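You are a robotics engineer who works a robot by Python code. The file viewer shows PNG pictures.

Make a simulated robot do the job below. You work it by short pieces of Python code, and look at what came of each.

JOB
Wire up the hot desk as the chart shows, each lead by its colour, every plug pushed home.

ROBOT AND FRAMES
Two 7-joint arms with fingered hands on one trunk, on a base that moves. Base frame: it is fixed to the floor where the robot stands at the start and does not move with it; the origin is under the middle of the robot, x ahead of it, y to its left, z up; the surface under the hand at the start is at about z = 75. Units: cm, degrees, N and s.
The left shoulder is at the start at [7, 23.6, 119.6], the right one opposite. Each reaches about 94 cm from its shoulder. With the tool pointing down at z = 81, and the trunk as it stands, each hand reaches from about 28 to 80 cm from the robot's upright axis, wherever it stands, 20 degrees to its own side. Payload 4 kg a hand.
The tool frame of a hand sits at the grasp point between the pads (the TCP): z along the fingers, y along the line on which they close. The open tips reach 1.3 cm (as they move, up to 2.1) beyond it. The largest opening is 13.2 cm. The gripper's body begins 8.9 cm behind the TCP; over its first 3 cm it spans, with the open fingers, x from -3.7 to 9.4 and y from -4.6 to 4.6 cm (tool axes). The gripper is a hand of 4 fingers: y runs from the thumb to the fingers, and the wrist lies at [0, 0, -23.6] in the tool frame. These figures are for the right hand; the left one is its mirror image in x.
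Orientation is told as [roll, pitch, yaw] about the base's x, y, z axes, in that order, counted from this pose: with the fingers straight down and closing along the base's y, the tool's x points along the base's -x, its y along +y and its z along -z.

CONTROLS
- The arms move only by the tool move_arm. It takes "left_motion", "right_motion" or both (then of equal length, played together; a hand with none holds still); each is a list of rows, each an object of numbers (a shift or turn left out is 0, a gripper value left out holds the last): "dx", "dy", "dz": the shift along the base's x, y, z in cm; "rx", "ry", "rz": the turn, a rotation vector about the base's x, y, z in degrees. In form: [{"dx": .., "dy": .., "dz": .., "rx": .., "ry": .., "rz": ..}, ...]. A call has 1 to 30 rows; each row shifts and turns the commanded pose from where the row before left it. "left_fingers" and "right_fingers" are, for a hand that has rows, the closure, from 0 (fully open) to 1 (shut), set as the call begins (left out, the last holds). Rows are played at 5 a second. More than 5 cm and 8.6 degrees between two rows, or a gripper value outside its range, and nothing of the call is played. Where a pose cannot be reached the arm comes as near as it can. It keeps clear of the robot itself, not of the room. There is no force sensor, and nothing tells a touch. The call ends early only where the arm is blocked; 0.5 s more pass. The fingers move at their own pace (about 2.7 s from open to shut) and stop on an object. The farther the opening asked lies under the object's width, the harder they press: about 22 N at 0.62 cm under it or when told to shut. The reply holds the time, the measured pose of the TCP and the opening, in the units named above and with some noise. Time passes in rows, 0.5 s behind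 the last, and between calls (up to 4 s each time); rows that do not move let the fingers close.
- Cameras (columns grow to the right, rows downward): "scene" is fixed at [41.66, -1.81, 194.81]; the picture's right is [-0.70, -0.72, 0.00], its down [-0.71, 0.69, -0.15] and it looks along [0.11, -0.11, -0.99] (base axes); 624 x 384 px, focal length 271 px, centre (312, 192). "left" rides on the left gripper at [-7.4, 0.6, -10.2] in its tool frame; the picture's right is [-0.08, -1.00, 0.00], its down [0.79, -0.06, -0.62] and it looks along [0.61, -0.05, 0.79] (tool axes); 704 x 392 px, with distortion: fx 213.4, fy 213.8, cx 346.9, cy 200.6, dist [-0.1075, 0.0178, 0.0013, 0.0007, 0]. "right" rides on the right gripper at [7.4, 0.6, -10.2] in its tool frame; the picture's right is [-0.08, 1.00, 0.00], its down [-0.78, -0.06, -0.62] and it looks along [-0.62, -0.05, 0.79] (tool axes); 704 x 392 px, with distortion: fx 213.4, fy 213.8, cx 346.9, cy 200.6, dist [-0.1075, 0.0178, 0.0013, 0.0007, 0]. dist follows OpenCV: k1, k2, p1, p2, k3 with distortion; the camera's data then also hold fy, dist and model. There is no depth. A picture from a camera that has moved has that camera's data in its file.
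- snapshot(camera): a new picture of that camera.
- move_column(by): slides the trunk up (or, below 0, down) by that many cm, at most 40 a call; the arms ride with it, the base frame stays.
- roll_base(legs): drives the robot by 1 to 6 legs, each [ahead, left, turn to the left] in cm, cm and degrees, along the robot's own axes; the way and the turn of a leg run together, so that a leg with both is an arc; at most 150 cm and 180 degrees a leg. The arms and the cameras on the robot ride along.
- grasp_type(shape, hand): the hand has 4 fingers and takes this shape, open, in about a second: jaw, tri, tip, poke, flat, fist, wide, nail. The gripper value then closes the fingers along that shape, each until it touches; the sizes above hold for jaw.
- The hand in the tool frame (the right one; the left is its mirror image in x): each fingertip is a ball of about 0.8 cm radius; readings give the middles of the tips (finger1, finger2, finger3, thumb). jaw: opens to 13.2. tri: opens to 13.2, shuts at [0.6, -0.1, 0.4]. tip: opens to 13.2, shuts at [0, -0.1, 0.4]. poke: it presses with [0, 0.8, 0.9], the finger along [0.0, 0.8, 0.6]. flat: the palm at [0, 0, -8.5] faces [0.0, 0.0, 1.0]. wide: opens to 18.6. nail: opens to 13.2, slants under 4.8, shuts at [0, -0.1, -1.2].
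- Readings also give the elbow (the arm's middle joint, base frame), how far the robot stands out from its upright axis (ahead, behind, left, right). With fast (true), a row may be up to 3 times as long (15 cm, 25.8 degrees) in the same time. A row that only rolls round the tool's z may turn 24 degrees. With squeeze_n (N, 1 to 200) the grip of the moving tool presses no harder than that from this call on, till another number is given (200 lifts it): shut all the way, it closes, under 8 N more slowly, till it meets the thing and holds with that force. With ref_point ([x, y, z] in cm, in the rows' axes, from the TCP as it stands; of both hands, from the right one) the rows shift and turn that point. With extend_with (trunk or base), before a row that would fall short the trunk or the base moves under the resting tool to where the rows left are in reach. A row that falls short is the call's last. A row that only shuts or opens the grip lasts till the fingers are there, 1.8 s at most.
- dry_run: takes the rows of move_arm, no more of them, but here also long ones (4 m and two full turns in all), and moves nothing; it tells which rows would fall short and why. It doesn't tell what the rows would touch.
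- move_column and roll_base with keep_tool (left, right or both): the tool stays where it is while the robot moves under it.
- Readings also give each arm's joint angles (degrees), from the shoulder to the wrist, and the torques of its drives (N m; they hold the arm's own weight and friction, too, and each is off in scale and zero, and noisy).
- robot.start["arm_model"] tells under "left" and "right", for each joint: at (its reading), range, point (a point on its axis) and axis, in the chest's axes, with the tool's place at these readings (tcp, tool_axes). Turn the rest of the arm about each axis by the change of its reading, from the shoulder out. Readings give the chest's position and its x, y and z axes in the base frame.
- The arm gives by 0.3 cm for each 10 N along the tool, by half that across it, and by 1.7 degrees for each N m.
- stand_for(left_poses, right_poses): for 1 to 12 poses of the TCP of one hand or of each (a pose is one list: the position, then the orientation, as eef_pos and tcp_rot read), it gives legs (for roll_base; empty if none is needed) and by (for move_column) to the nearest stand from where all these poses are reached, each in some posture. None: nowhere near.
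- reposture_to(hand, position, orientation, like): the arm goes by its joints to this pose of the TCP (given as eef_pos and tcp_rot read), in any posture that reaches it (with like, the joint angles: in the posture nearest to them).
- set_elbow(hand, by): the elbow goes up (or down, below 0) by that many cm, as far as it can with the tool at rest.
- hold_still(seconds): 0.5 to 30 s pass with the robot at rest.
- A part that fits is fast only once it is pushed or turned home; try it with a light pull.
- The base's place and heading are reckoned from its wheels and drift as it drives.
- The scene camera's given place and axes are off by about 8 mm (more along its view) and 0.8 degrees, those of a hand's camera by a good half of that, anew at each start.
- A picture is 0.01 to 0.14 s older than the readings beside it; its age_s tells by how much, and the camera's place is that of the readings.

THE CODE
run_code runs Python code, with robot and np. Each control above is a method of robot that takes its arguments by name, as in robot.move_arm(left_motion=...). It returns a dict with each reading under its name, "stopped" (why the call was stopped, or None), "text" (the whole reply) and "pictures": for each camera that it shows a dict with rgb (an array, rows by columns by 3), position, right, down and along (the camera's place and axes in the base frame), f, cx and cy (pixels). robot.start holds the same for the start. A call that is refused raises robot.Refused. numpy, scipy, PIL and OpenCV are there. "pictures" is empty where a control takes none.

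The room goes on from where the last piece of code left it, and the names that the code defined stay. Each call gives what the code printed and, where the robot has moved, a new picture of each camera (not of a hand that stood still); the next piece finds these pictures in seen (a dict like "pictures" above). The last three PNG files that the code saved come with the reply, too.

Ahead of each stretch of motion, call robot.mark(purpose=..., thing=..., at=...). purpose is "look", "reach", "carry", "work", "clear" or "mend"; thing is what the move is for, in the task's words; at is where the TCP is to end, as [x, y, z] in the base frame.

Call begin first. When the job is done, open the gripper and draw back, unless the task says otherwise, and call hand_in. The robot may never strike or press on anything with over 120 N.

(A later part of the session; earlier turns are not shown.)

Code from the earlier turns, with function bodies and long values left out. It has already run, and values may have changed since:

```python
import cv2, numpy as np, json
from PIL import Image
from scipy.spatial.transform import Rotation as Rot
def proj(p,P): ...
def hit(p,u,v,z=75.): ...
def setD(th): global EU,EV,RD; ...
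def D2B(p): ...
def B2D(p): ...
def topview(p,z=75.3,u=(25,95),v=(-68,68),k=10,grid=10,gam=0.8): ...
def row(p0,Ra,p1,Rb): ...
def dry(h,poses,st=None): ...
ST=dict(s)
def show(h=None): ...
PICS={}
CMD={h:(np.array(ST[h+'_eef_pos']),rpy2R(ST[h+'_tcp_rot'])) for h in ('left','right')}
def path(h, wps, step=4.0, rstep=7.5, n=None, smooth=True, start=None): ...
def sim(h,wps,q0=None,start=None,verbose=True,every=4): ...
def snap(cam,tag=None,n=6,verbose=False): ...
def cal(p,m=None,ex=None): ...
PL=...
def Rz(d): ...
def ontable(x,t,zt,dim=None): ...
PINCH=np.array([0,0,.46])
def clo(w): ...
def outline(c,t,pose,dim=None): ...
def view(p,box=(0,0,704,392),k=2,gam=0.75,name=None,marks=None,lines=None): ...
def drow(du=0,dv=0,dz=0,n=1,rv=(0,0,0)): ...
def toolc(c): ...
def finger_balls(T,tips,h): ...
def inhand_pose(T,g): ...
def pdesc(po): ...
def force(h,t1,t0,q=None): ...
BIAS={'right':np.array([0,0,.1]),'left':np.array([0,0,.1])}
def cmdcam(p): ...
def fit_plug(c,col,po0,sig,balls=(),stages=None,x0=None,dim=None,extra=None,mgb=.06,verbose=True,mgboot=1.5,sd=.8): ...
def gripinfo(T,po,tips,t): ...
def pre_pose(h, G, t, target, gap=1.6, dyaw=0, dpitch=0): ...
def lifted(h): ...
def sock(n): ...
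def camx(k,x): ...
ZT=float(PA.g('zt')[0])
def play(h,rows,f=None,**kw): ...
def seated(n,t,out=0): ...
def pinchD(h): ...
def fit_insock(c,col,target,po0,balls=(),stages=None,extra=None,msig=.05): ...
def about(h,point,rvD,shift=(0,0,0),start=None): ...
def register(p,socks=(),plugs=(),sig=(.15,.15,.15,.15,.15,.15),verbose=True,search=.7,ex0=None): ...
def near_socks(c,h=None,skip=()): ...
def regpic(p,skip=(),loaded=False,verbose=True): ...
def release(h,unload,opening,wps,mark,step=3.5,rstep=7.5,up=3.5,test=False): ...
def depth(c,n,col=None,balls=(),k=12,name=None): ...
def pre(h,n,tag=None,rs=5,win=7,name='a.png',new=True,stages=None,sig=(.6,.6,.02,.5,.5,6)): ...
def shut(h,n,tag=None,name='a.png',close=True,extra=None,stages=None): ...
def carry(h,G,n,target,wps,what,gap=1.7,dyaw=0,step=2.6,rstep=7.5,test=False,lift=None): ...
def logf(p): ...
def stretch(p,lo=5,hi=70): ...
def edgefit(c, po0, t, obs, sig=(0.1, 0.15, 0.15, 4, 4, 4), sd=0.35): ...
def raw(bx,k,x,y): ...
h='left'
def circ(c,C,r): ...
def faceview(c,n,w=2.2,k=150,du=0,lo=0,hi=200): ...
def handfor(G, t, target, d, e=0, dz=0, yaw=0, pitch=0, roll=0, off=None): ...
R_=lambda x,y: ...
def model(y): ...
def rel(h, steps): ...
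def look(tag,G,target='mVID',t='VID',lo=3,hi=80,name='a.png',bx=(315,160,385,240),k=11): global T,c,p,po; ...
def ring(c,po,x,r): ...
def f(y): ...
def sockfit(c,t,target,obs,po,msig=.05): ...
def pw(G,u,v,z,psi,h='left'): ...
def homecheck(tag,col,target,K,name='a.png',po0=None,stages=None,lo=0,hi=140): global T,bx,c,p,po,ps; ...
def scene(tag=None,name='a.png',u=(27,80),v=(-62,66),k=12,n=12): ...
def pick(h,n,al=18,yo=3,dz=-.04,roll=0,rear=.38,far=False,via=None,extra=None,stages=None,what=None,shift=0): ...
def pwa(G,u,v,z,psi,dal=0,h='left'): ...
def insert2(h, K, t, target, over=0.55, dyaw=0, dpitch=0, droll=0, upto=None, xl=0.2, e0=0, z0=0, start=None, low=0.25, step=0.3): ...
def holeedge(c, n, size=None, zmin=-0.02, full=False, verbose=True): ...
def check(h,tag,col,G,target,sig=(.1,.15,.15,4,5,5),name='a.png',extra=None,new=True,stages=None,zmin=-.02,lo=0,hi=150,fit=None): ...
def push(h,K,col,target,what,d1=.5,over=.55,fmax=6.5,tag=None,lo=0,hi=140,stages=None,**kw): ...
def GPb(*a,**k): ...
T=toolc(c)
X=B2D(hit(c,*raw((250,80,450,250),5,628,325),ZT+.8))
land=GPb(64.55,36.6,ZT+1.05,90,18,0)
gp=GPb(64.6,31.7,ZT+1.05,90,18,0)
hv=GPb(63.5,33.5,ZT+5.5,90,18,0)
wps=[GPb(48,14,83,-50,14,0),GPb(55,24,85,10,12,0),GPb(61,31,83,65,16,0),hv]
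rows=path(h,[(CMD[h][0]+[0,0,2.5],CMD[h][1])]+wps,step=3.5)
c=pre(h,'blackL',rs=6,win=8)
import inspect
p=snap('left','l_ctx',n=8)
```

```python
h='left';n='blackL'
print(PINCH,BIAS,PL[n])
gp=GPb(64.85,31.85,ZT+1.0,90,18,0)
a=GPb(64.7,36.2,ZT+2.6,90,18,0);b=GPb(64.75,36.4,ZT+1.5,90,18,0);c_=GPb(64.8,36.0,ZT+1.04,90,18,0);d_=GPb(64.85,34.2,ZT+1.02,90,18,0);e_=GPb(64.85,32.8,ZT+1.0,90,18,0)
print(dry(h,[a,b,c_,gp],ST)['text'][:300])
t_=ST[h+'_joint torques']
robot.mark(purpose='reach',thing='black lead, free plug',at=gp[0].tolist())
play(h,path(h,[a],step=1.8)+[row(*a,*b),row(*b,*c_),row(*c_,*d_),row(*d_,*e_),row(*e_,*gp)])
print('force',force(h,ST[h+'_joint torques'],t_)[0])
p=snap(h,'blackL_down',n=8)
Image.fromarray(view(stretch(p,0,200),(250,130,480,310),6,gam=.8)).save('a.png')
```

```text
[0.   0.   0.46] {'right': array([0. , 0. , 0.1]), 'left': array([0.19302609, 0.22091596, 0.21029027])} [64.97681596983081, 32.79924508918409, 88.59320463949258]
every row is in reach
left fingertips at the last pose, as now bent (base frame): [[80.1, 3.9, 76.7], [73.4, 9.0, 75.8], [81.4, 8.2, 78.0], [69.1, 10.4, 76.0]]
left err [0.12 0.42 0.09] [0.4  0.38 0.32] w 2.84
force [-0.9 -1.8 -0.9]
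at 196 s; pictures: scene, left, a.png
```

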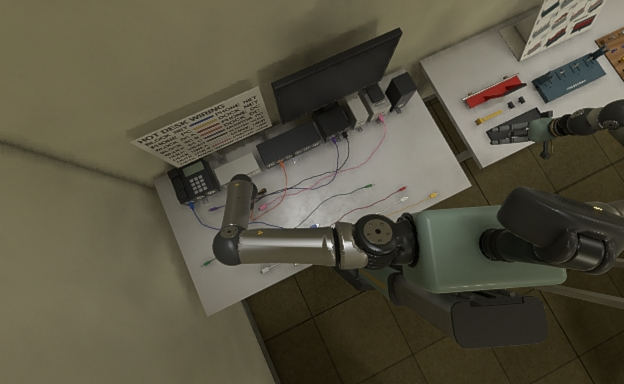

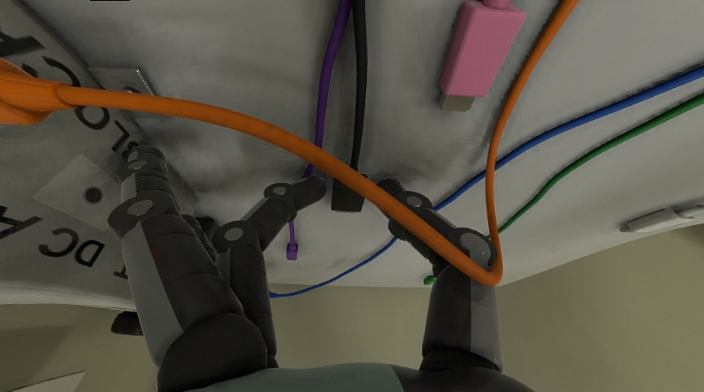

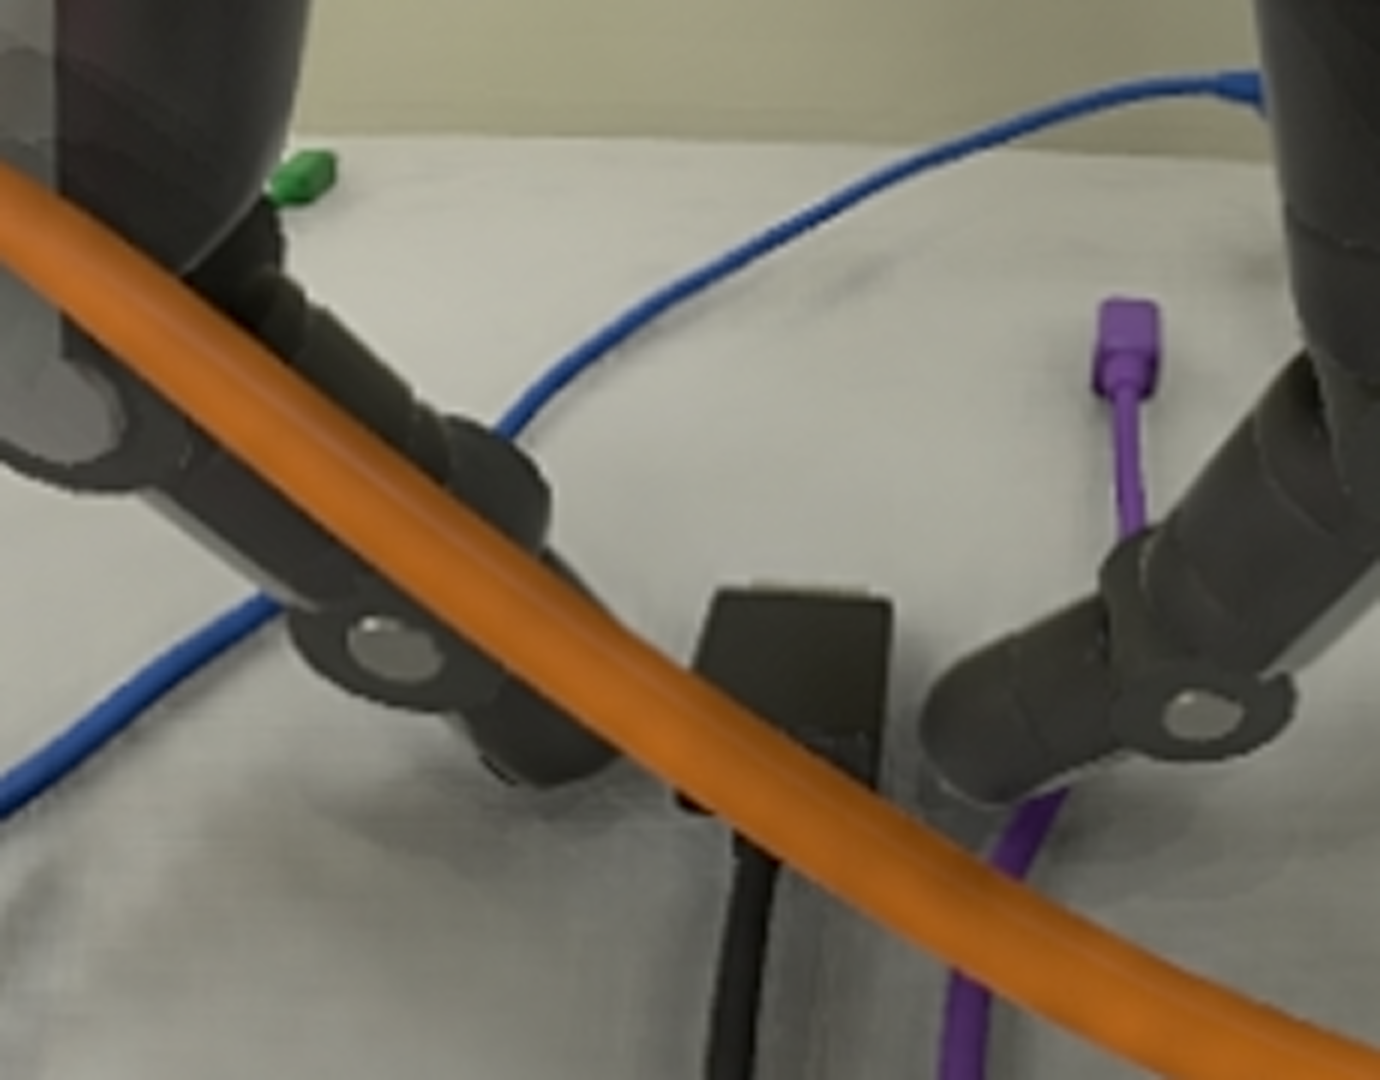

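```python
c=regpic(p,loaded=True);T=toolc(c);print('lag',B2D(T[0]-CMD[h][0]-BIAS[h]).round(2))
po=ontable(PL[n],'VID',ZT)
print([B2D(T[0]+T[1]@t_).round(2) for t_ in p['tips']])
u=proj(c,po[0]);bx=(u[0]-40,u[1]-32,u[0]+40,u[1]+36)
Image.fromarray(np.hstack([view(stretch(p,0,140),bx,10,gam=.7),view(stretch(p,0,140),bx,10,gam=.7,lines=outline(c,'VID',po))])).save('a.png')
```

```text
ex D [0.05 0.08 0.02] [0. 0. 0.] bNET(0.29)[ 1.2 -7.4] bA(0.95)[0. 0.] pDC(0.47)[0.4 1.9] pPC(0.39)[1.5 0.5]
lag [0.05 0.08 0.02]
[array([75.15, 29.31, 76.89]), array([67.06, 31.93, 76.09]), array([75.08, 33.69, 78.31]), array([62.61, 31.87, 76.27])]
at 196 s; pictures: a.png
```

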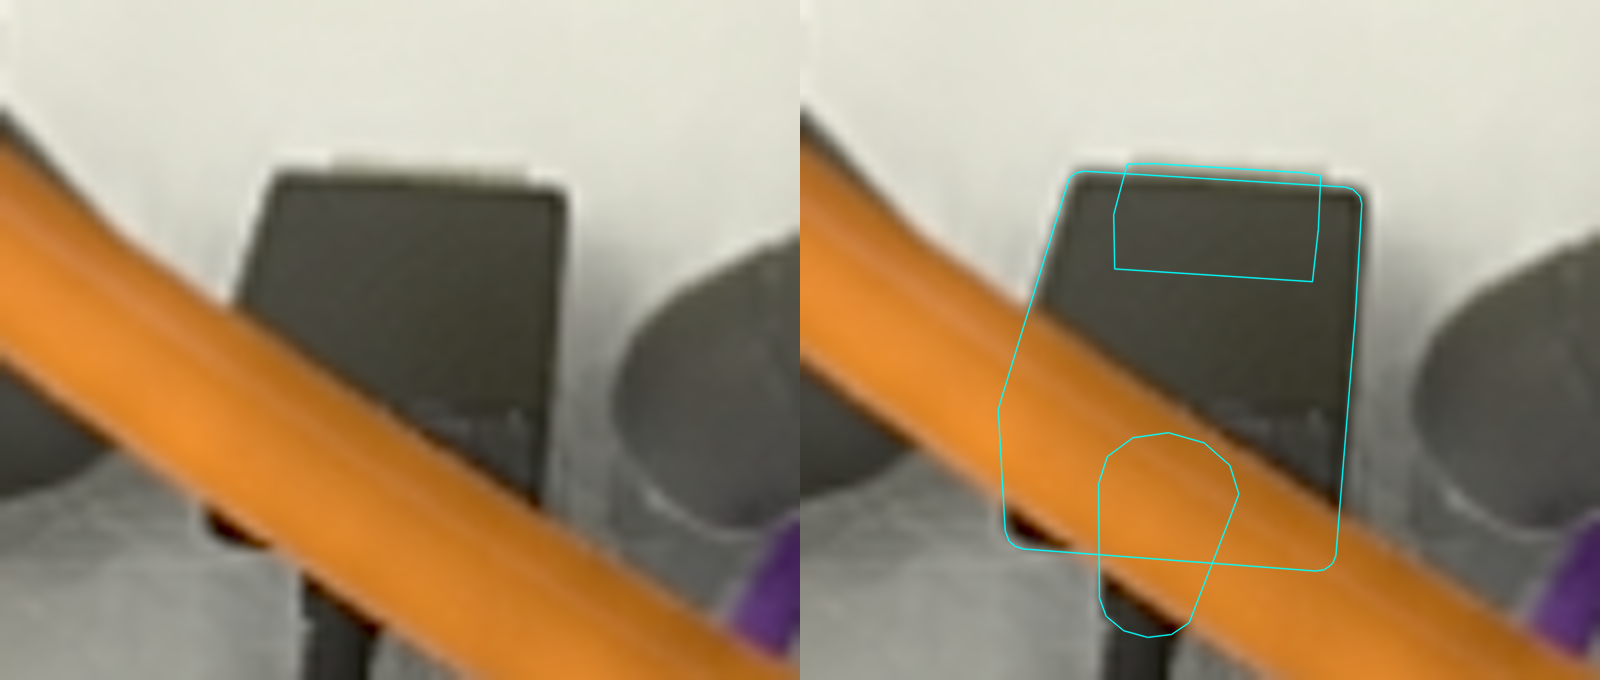

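```python
for r_ in (0,1.5):
    g=GPb(64.92,31.85,ZT+.98,90,18,r_);print(r_,[B2D(g[0]+BIAS[h]+g[1]@t_).round(2) for t_ in p['tips']])
g=GPb(64.92,31.85,ZT+.98,90,18,1.5)
```

```text
0 [array([75.17, 29.21, 76.95]), array([67.09, 31.83, 76.07]), array([75.09, 33.6 , 78.34]), array([62.64, 31.79, 76.21])]
1.5 [array([75.14, 29.21, 77.22]), array([67.09, 31.83, 76.13]), array([75.03, 33.6 , 78.6 ]), array([62.64, 31.79, 76.15])]
at 196 s; pictures: none, as the robot has not moved
```

```python
play(h,[row(*CMD[h],*g)]+drow(n=2),1.0);print(ST[h+'_fingertips'],'force',force(h,ST[h+'_joint torques'],t_)[0])
PICS[n+'_shut']=snap(h,n=10)
def notor(p):
    F=p['rgbf'];m=((F[...,0]-F[...,2])>.35*F[...,0]+8).astype(np.uint8);m=cv2.dilate(m,np.ones((5,5),np.uint8))
    return lambda uv,Xl: m[np.clip(uv[:,1].round().astype(int),0,391),np.clip(uv[:,0].round().astype(int),0,703)]==0
G=shut(h,n,close=False,extra=notor(PICS[n+'_shut']))
```

```text
left err [0.02 0.38 0.15] [0.2  0.65 0.22] w 1.76
[[-2.31, 9.95, -1.02], [0.03, 1.79, 0.52], [2.26, 9.79, -0.74], [0.02, -1.65, 0.32]] force [ 0.8 -0.  -2.4]
ex D [-0.04  0.04  0.1 ] [-0.  0.  0.] bNET(0.31)[4. 4.] bA(0.95)[0. 0.] pDC(0.46)[-0.1 -1.3] pPC(0.28)[-2.4  2.7]
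lag [-0.04  0.04  0.1 ]
plug x [-0.01  0.    0.01  0.3   0.43 -0.29 -0.19] +- [0.06 0.02 0.05 1.41 1.49 1.54 0.16] n 65 res 0.23
(array([65.06, 32.79, 75.7 ]), 'yaw 88.3 down 0.4 roll 0.3') half height 0.58
tips in plug frame (from front) [array([-2.13, -1.63,  0.47]), array([-2.32,  1.81,  0.59]), array([ 0.18, -7.47,  1.4 ]), array([-4.18, -7.64, -0.06])]
at 197 s; pictures: scene, left, a.png
```

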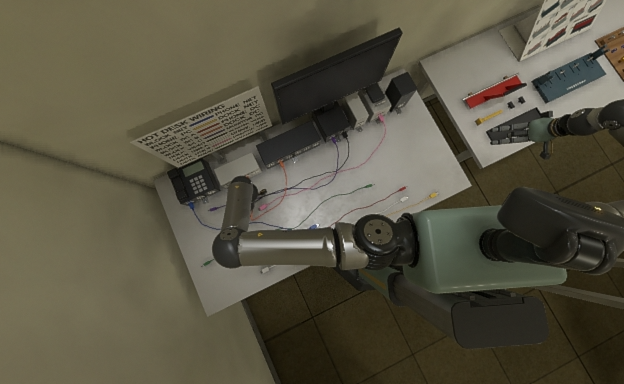

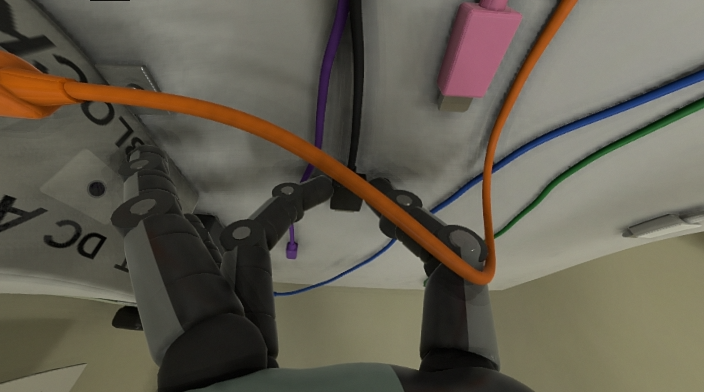

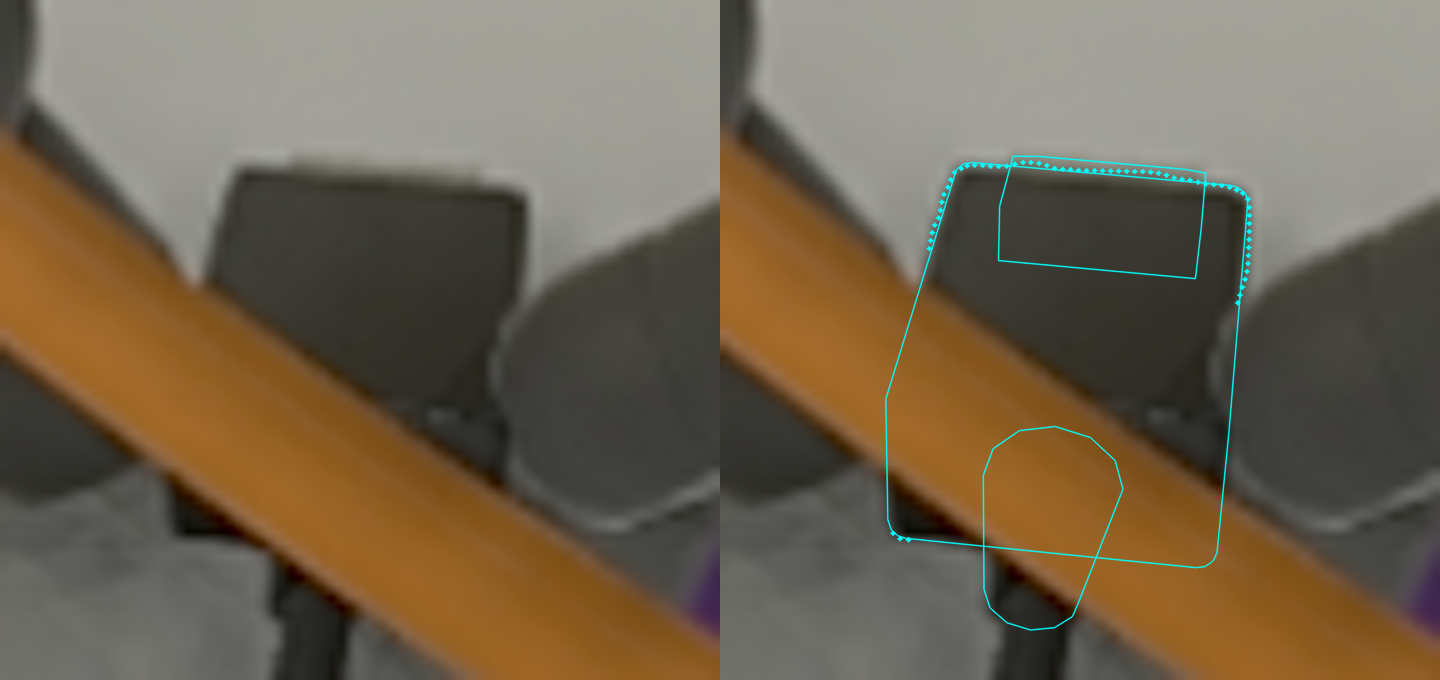

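```python
w1=[pw(G,59,33.6,77.4,99),pw(G,53,32,77.4,107),pw(G,47,29.3,77.6,112)]
r0,st=lifted(h)
print(dry(h,[st]+w1,ST)['text'][:600])
w2=[pw(G,49,25,82,90),pw(G,56,14,84,45),pw(G,63,5.5,82,10)]
pp=pre_pose(h,G,'VID','dVID',2.0,dyaw=-2)
print(dry(h,[st]+w1+w2+[pp],ST)['text'][:900])
sim(h,[st]+w1+w2+[pp],every=2)
print(robot.start['arm_model']['left'])
```

```text
every row is in reach
left fingertips at the last pose, as now bent (base frame): [[63.7, 10.3, 78.8], [55.1, 12.2, 77.9], [63.0, 14.7, 79.9], [51.9, 11.8, 78.0]]
every row is in reach
left fingertips at the last pose, as now bent (base frame): [[62.7, -27.1, 80.4], [67.9, -20.0, 79.5], [67.0, -28.2, 81.6], [68.9, -16.9, 79.7]]
0 [  63.   96. -109.   98.  -53.  -20.  119.] 0.0 [ 44.  30. 128.]
2 [  62.  101. -112.  108.  -52.  -23.  133.] 0.0 [ 41.  31. 130.]
4 [  60.  106. -116.  119.  -51.  -29.  142.] 0.0 [ 39.  32. 131.]
6 [  59.  108. -112.  128.  -54.  -35.  133.] 0.0 [ 38.  32. 132.]
8 [  59.  107. -109.  134.  -56.  -40.  125.] 0.0 [ 39.  32. 132.]
10 [  60.  104. -107.  137.  -57.  -44.  116.] 0.0 [ 40.  31. 131.]
12 [  61.  102. -106.  139.  -57.  -46.  105.] 0.0 [ 42.  31. 130.]
14 [  61.   98. -105.  139.  -55.  -47.   92.] 0.0 [ 43.  31. 129.]
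16 [  62.   94. -105.  137.  -50.  -46.   76.] 0.0 [ 45.  30. 128.]
18 [  63.   90. -104.  131.  -45.  -42.   59.] 0.0 [ 47.  29. 127.]
20 [  64.   83. -103.  118.  -41.  -32.   44.] 0.0 [ 51.  27. 125.]
{'at': [125.5, 13.41, -113.66, 82.08, -81.15, 35.87, -115.79], 'range': [[-66.0, 170.0], [-23.0, 147.0], [-147.0, 147.0], [2.0, 144.0], [-84.0, 84.0], [-115.0, 115.0], [-172.0, 172.0]], 'point': [[6.59, 16.36, 0.03], [6.59, 23.68, 0.02], [14.83, 26.11, 5.94], [35.31, 28.96, 19.1], [51.93, 6.24, 17.56], [56.1, 8.23, 11.23], [56.13, 8.23, 5.73]], 'axis': [[0.0, -1.0, 0.0011], [-0.5835, 0.0009, 0.8121], [-0.79, -0.2325, -0.5673], [0.4589, 0.3895, -0.7986], [-0.7264, -0.3532, -0.5896], [-0.435, 0.9004, -0.0034], [-0.0055, 0.0011, 1.0]], 'slides': [False, False, False, False, False, False, False], 'tcp': [56.23, 8.21, -12.41], 'tool_axes': [[-1.0, 0.0001, -0.0055], [0.0001, 1.0, -0.0011], [0.0055, -0.0011, -1.0]]}
at 197 s; pictures: scene
```

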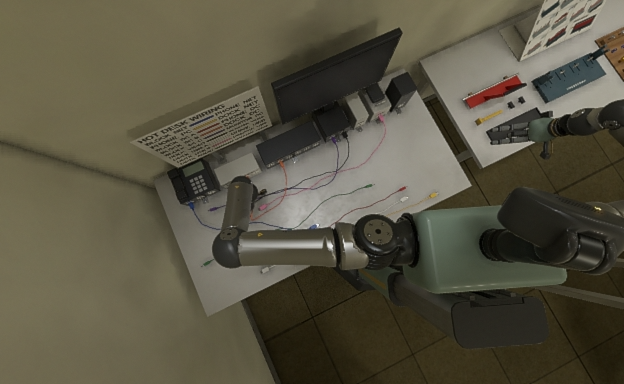

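```python
robot.mark(purpose='carry',thing='black lead to DOCK VIDEO',at=pp[0].tolist())
play(h,r0+path(h,w1,step=2.2,rstep=6,start=st));show(h);print(ST[h+'_fingertips'])
q=scene(name='a.png')
p=snap(h,'black_rake',n=8);Image.fromarray(view(stretch(p,0,200),(0,0,704,392),2,gam=.8)).save('b.png')
```

```text
left err [0.03 0.49 0.08] [0.11 0.56 0.09] w 1.7
left D [47.15 28.48 78.39] rpy [0.7, 18.9, -84.0] w 1.7 q [63.4, 106.8, -119.1, 117.8, -51.4, -28.1, 142.7] el [ 38.  32. 131.]
[[-2.26, 7.69, 0.45], [0.0, 1.58, 0.5], [2.3, 8.79, -0.14], [0.07, -1.71, 0.25]]
at 199 s; pictures: scene, left, a.png, b.png
```

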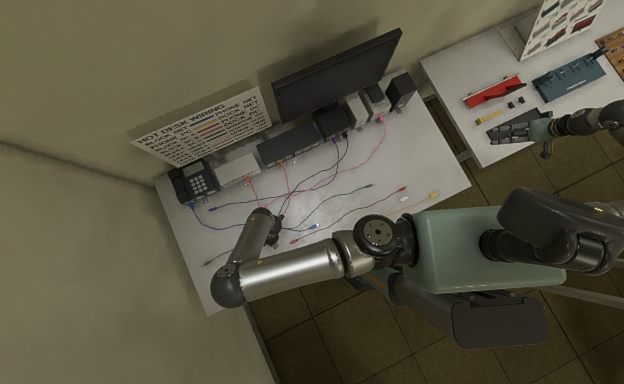

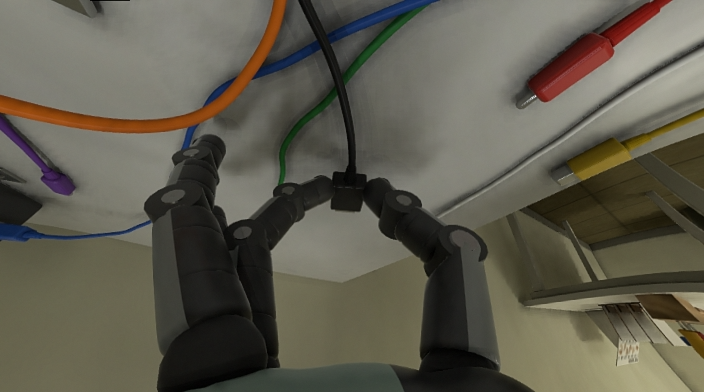

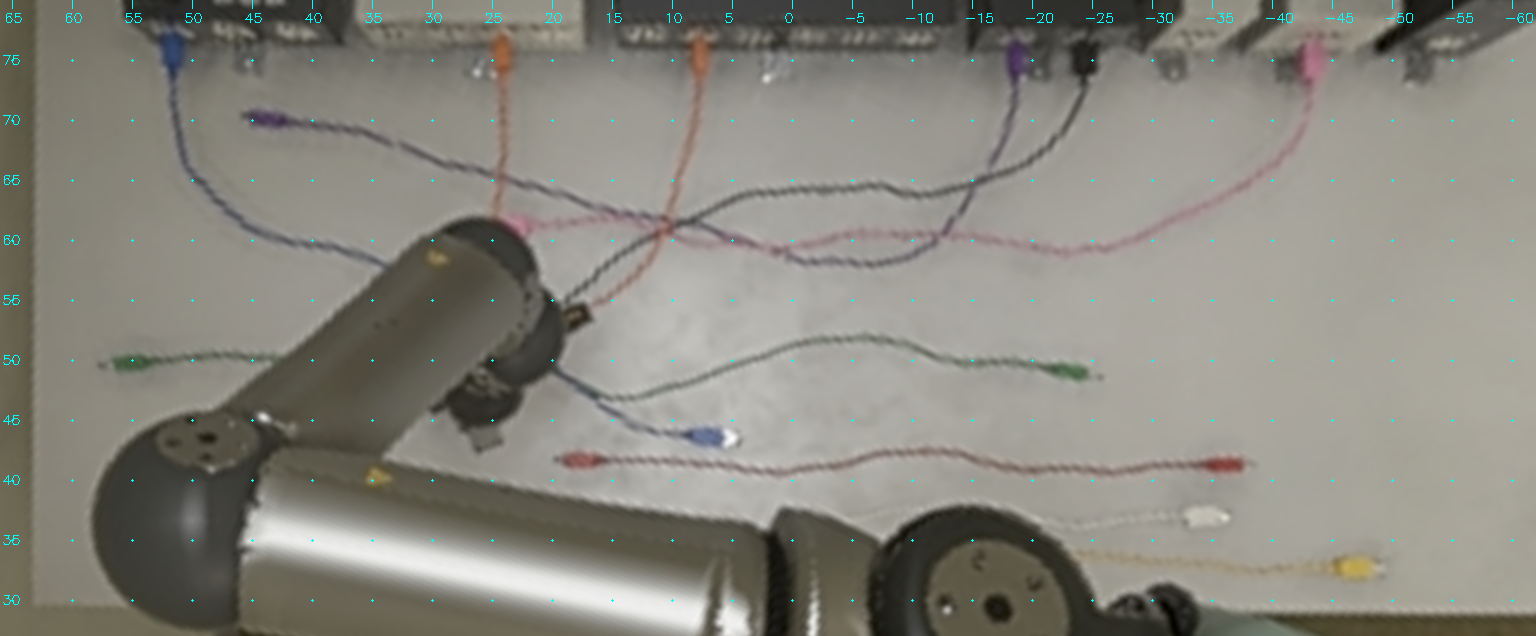

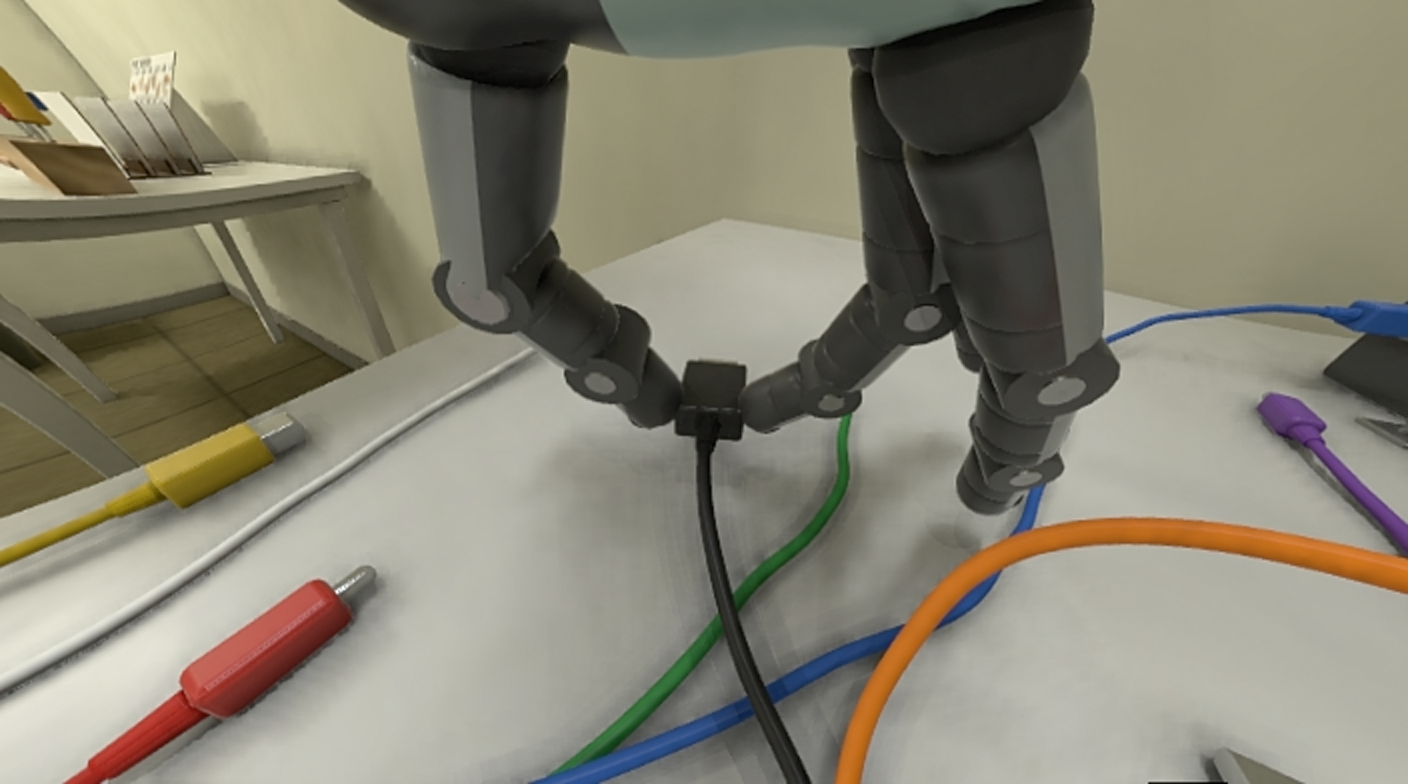

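```python
c=cal(cmdcam(p));T=toolc(c)
po,m=fit_plug(c,'black',inhand_pose(T,G),(.15,.15,.2,5,8,5),finger_balls(T,p['tips'],h));print(pdesc(po));gripinfo(T,po,[p['tips'][1],p['tips'][3]],'VID')
u=proj(c,po[0]);bx=(round(u[0])-36,round(u[1])-30,round(u[0])+36,round(u[1])+38);ps=stretch(p,0,140)
Image.fromarray(np.hstack([view(ps,bx,11,gam=.7),view(ps,bx,11,gam=.7,lines=outline(c,'VID',po),marks=list(m))])).save('a.png')
```

```text
plug x [-0.04  0.02  0.05  0.55  0.35  1.24 -0.13] +- [0.1  0.01 0.08 1.05 0.89 0.6  0.17] n 105 res 0.12
(array([46.98, 29.26, 77.66]), 'yaw 113.4 down -0.1 roll 1.0')
tips in plug frame (from front) [array([-2.17, -1.42,  0.43]), array([-2.22,  1.88,  0.59])]
at 199 s; pictures: a.png
```

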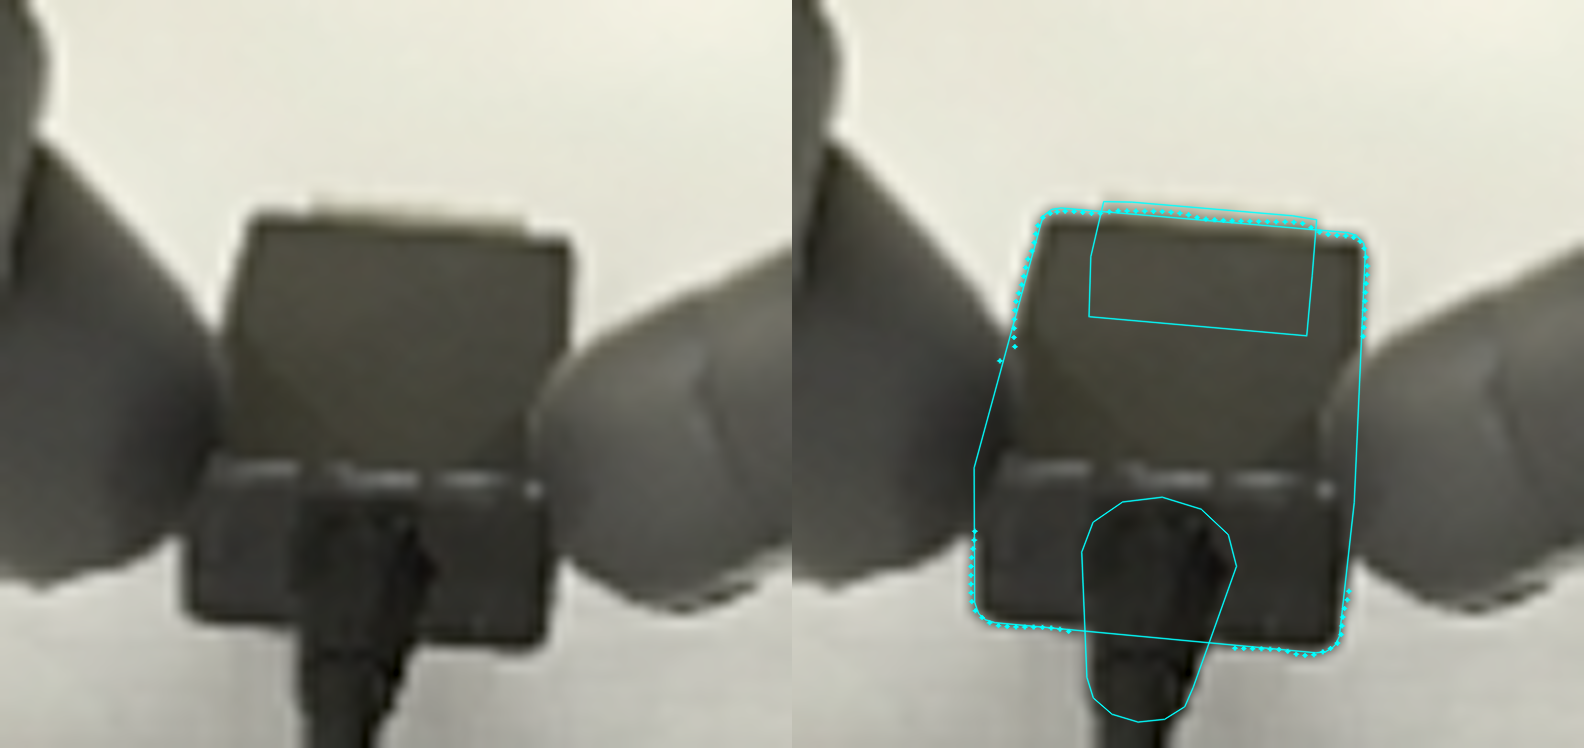

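```python
G=(T[1].T@(po[0]-T[0]),T[1].T@po[1])
w2=[pw(G,47.5,25,82,92),pw(G,54,12,84,45),pw(G,63,4,82,8)]
pp=pre_pose(h,G,'VID','dVID',1.8,dyaw=-2)
w=w2+[(pp[0]+D2B((-2.2,0,.1)),pp[1]),pp]
print(dry(h,w+[(pp[0]+D2B((3.5,0,0)),pp[1])],ST)['text'][:700]);sim(h,w,every=3)
```

```text
every row is in reach
left fingertips at the last pose, as now bent (base frame): [[67.3, -26.3, 79.1], [71.4, -21.2, 79.5], [70.8, -28.7, 81.1], [72.5, -18.1, 79.6]]
0 [  63.  108. -118.  123.  -53.  -33.  139.] 0.0 [ 38.  32. 131.]
3 [  62.  109. -114.  135.  -55.  -42.  126.] 0.0 [ 37.  32. 132.]
6 [  63.  103. -112.  140.  -57.  -49.  115.] 0.0 [ 40.  31. 130.]
9 [ 103.  103. -144.  141.  -65.  -51.   97.] 0.8 [ 40.  31. 125.]
12 [ 102.   94. -144.  138.  -52.  -48.   73.] 0.0 [ 45.  30. 126.]
15 [ 101.   85. -144.  124.  -37.  -35.   47.] 0.0 [ 50.  27. 127.]
16 [ 101.   80. -144.  118.  -35.  -30.   45.] 0.0 [ 52.  26. 128.]
at 199 s; pictures: scene
```

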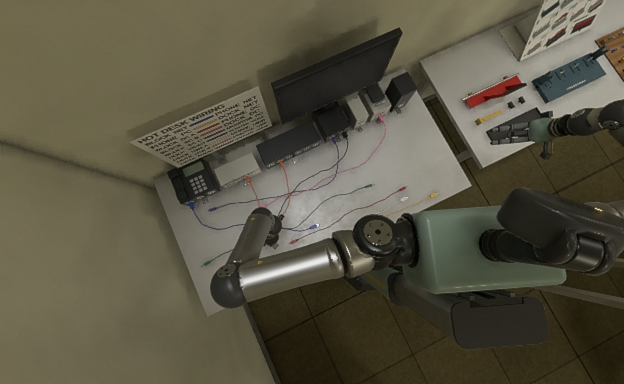

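```python
w2=[pw(G,49,25,82,92),pw(G,57,14,83.3,45),pw(G,64,5,81.8,8)]
w=w2+[(pp[0]+D2B((-2.2,0,.1)),pp[1]),pp]
sim(h,w,every=4)
rows=path(h,w,step=2.6,rstep=7.5);print(len(rows))
play(h,rows);show(h);print(ST[h+'_fingertips'])
K=check(h,'dVID_1','black',G,'dVID',hi=110)
```

```text
0 [  63.  107. -117.  123.  -53.  -32.  140.] 0.0 [ 38.  32. 131.]
4 [  63.  106. -112.  134.  -57.  -42.  122.] 0.0 [ 39.  32. 131.]
8 [  64.  101. -109.  138.  -55.  -47.  100.] 0.0 [ 42.  31. 129.]
12 [  66.   94. -109.  135.  -47.  -45.   70.] 0.0 [ 45.  30. 128.]
16 [  68.   84. -107.  117.  -40.  -31.   42.] 0.0 [ 50.  27. 125.]
18
left err [-0.07  0.26  0.26] [ 0.45 -0.31  0.57] w 1.7
left D [70.74  4.11 80.19] rpy [1.3, 19.2, 161.1] w 1.7 q [65.5, 84.7, -105.1, 118.1, -38.7, -32.2, 41.3] el [ 50.  27. 126.]
[[-2.26, 7.69, 0.45], [0.0, 1.58, 0.5], [2.3, 8.79, -0.14], [0.07, -1.71, 0.25]]
ex D [-0.11 -0.02 -0.03] [-0.06  0.   -0.02] dNET(0.41)[-3.9 -0.3] dVID(0.98)[-0.  0.] dUA(0.36)[-4.4  2.5] dUB(0.71)[-0.7  0.3] dAUD(0.26)[ 4.6 -0.1] bNET(0.99)[-0.1 -0. ] bA(0.98)[ 0. -0.] bC(0.98)[0.1 0. ]
dVID hole offset [0.001 0.003] res 0.003 
lag [-0.11 -0.03 -0.03]
plug x [-0.01 -0.01  0.02 -1.56 -2.46 -1.51 -0.08] +- [0.08 0.01 0.06 1.08 1.07 0.8  0.17] n 90 res 0.16
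(array([71.82,  3.87, 79.28]), 'yaw -3.3 down -2.6 roll -1.1') front-sock [-2.92 -0.02  0.05] tip-sock [-1.92 -0.07  0.1 ]
idle tip [72.77 -4.73 81.19] clear when home -0.37
tips in plug frame (from front) [array([-2.1 , -1.44,  0.4 ]), array([-2.23,  1.85,  0.66])]
at 204 s; pictures: scene, left, a.png
```

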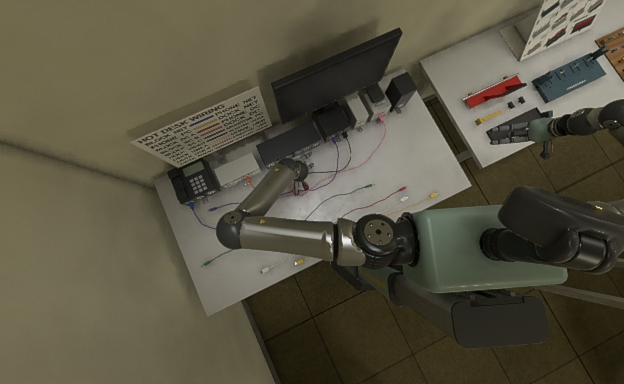

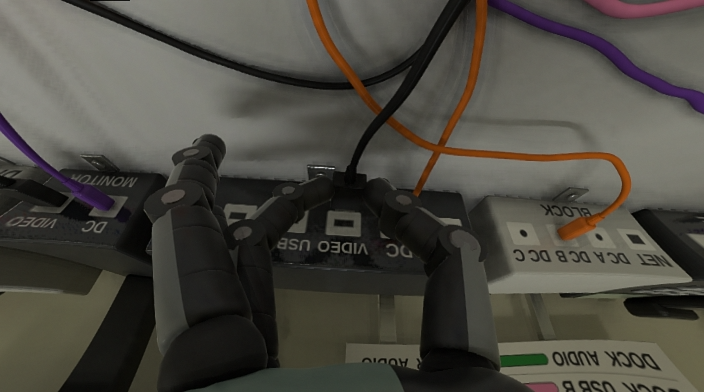

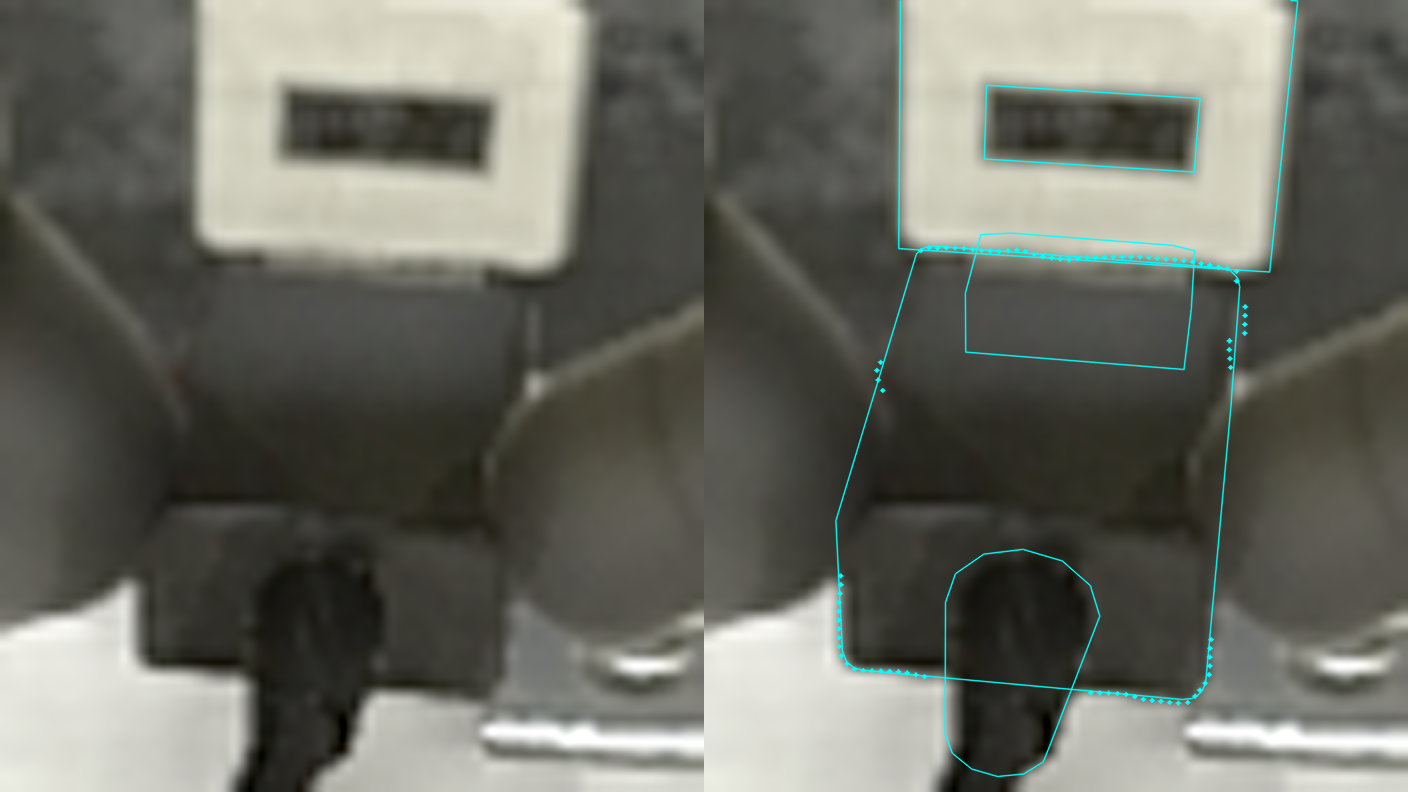

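```python
bx=K['bx'];p1=PICS['black_rake'];p2=PICS['dVID_1']
c=K['c'];T=K['T'];g=inhand_pose(T,G);print(bx,pdesc(g))
Image.fromarray(np.hstack([view(stretch(p1,0,110),bx,11,gam=.7),view(stretch(p2,5,70),bx,11,gam=.8),view(stretch(p2,5,70),bx,11,gam=.8,lines=outline(c,'VID',g))])).save('a.png')
q=scene(name='b.png')
```

```text
(315, 163, 379, 235) (array([71.83,  3.89, 79.26]), 'yaw -1.9 down -0.1 roll 0.4')
at 204 s; pictures: b.png
```

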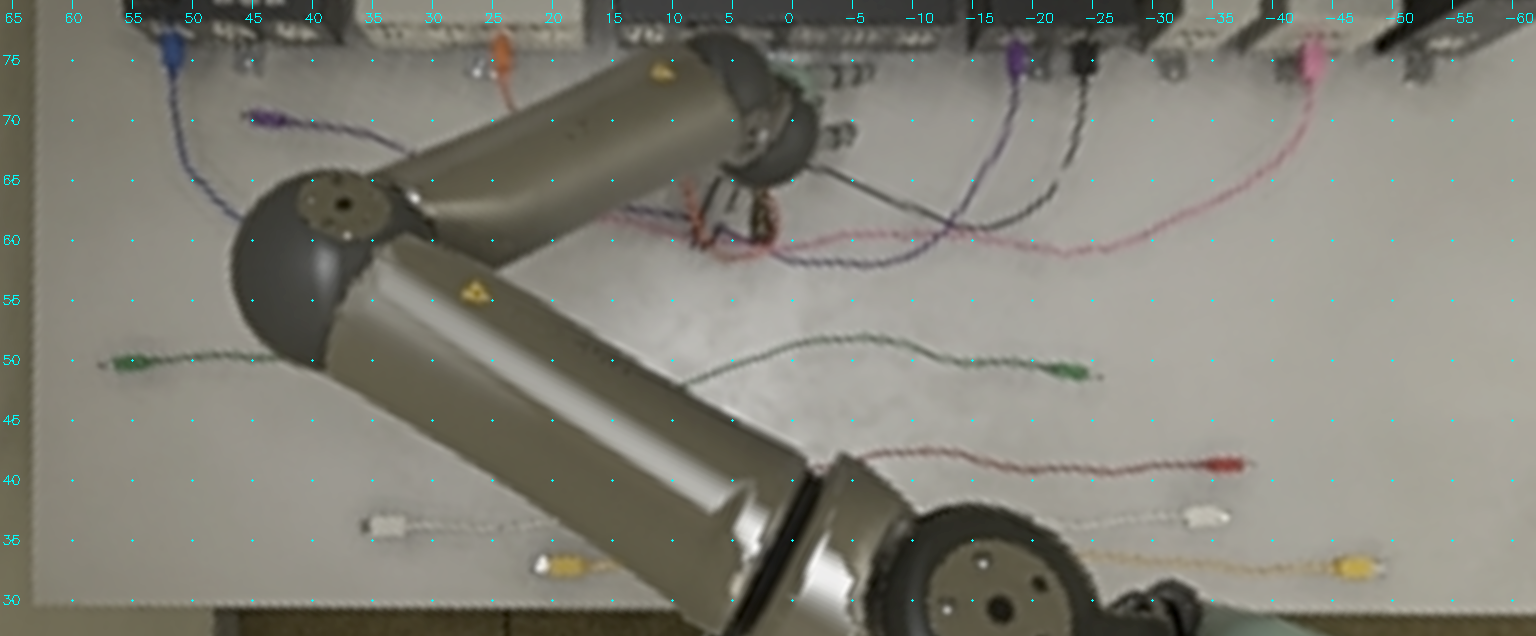

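```python
Image.fromarray(np.hstack([view(stretch(p1,0,110),bx,10,gam=.7),view(stretch(p2,5,70),bx,10,gam=.8),view(stretch(p2,5,70),bx,10,gam=.8,lines=outline(c,'VID',g))])).save('c.png')
Image.fromarray(view(stretch(p2,0,160),(150,0,704,260),3,gam=.8)).save('d.png')
```

```text
at 204 s; pictures: c.png, d.png
```

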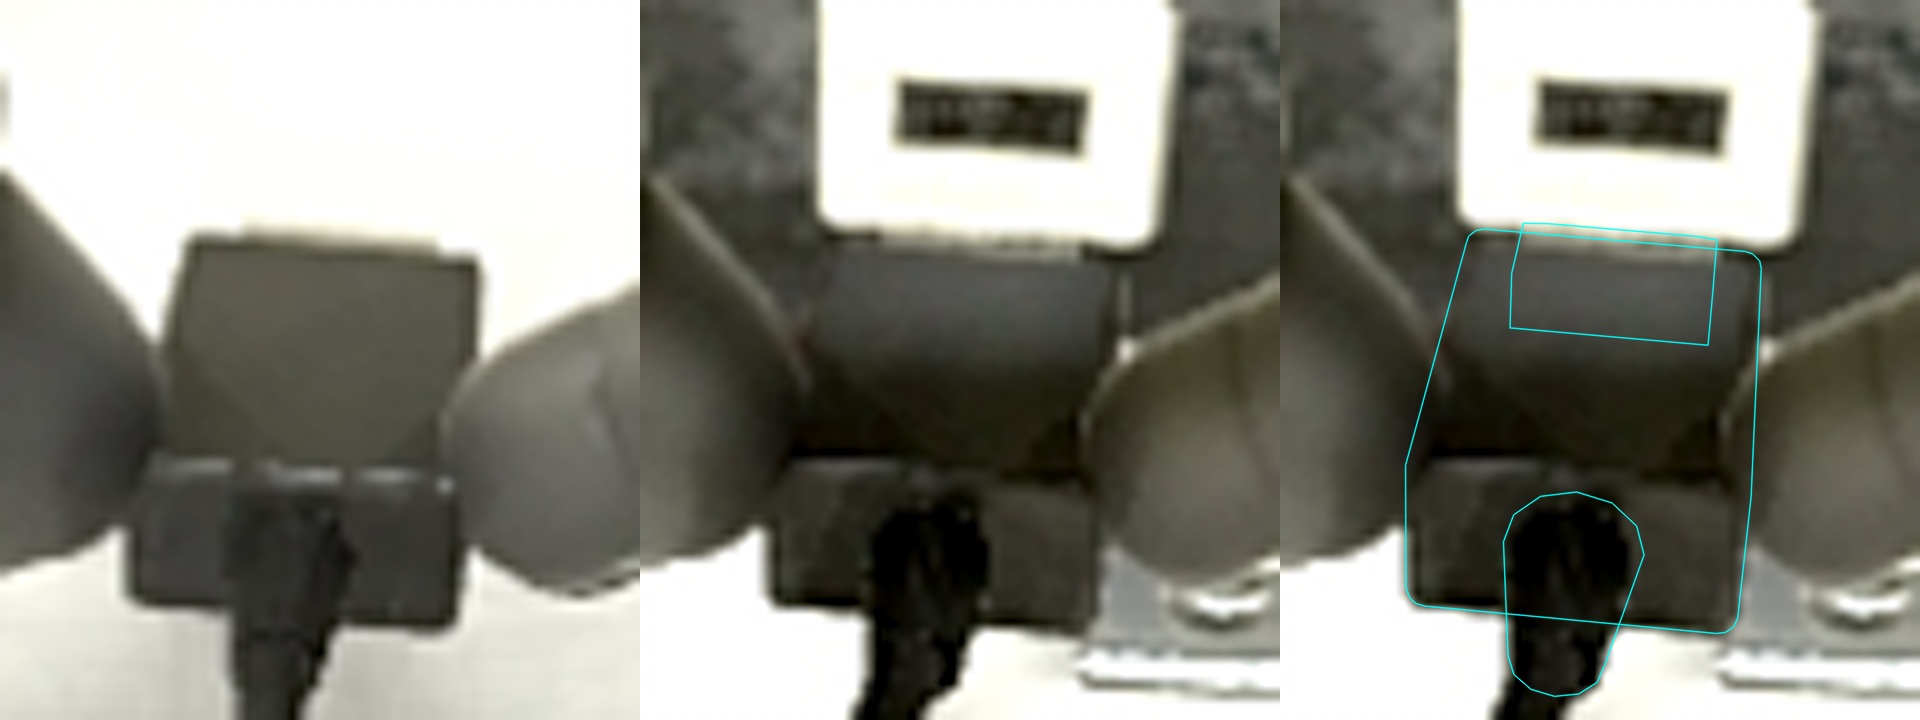

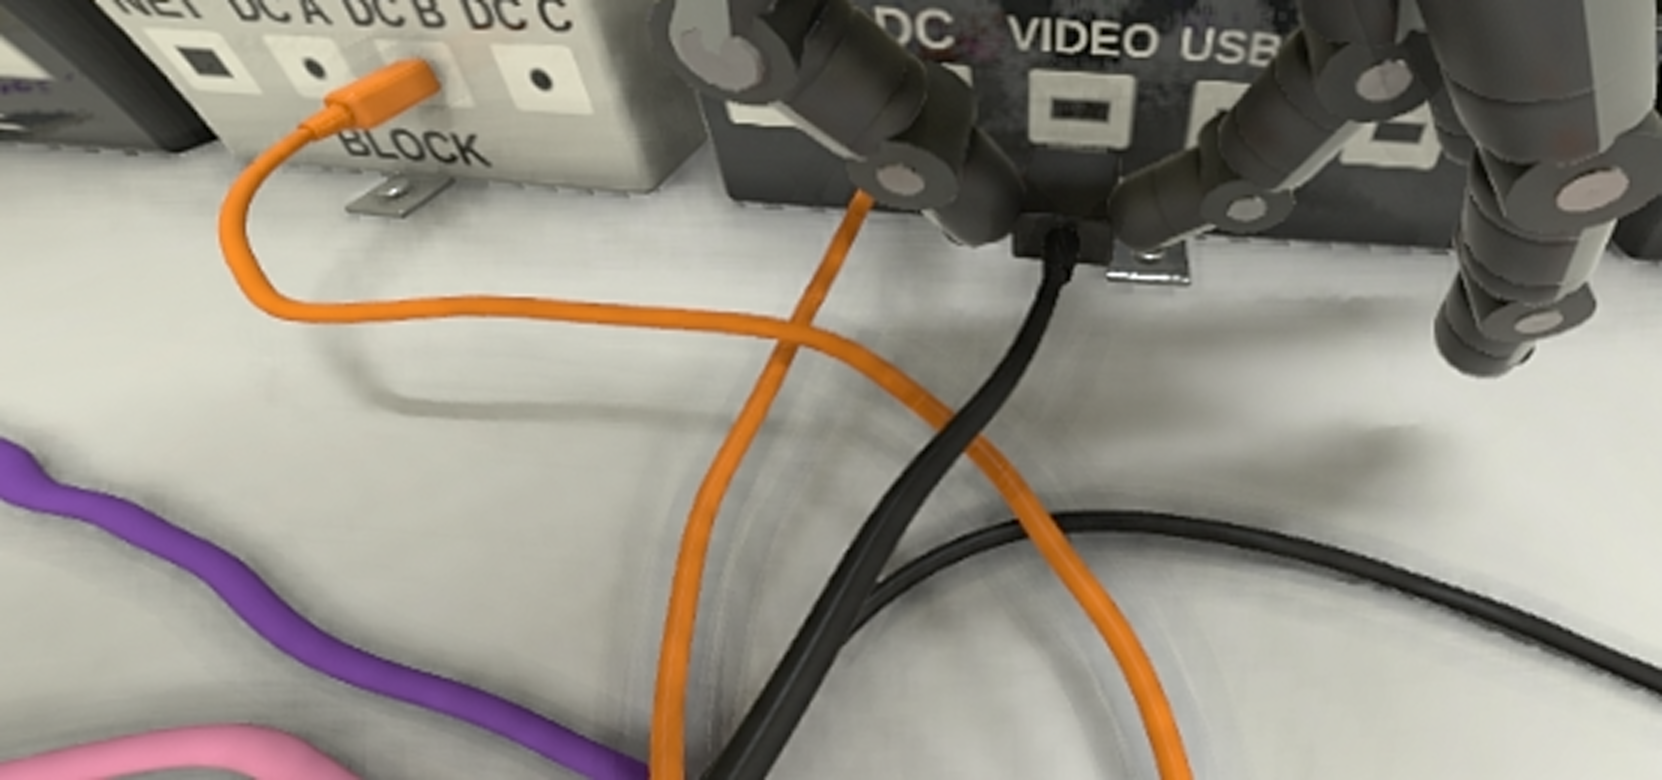

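```python
K['po']=g;K['G']=G
print(sock('dVID'),B2D(g[0]+g[1][:,0]*(2.67/2+1))-sock('dVID'))
rows,e=insert2(h,K,'VID','dVID',upto=-.45,dyaw=-2.2,dpitch=0,droll=-.4)
play(h,rows)
K=check(h,'dVID_2','black',G,'dVID',hi=110,sig=(.05,.1,.05,2,2,2))
g=inhand_pose(K['T'],G);print(pdesc(g),B2D(g[0]+g[1][:,0]*(2.67/2+1))-sock('dVID'))
```

```text
[76.06838964  3.81127808 79.28869753] [-1.90400303e+00 -1.17197725e-03 -2.44846846e-02]
left err [-0.06  0.29  0.12] [ 0.36 -0.41  0.21] w 1.7
ex D [-0.1   0.1  -0.02] [ 0.01  0.01 -0.03] dNET(0.78)[0.2 0.2] dVID(0.76)[-0.1 -0.4] dUA(0.25)[-4.5 -4.9] dUB(0.79)[-1.3  0. ] dAUD(0.30)[1.8 3.8] bNET(0.98)[-0.1  0.1] bA(0.98)[-0. -0.] bC(0.98)[ 0.1 -0.1]
dVID hole offset [0.01  0.004] res 0.003 
lag [-0.1   0.08 -0.03]
plug x [-0.01 -0.01  0.   -0.16 -0.83  0.74 -0.17] +- [0.04 0.01 0.03 1.1  0.93 0.75 0.15] n 89 res 0.23
(array([73.28,  4.09, 79.29]), 'yaw -3.6 down -1.2 roll -0.2') front-sock [-1.45  0.19  0.03] tip-sock [-0.45  0.13  0.05]
idle tip [73.85 -4.54 81.29] clear when home 0.02
tips in plug frame (from front) [array([-2.17, -1.4 ,  0.43]), array([-2.18,  1.89,  0.6 ])]
(array([73.29,  4.09, 79.29]), 'yaw -4.3 down -0.3 roll -0.0') [-0.44963049  0.10488657  0.01258512]
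at 205 s; pictures: scene, left, a.png
```

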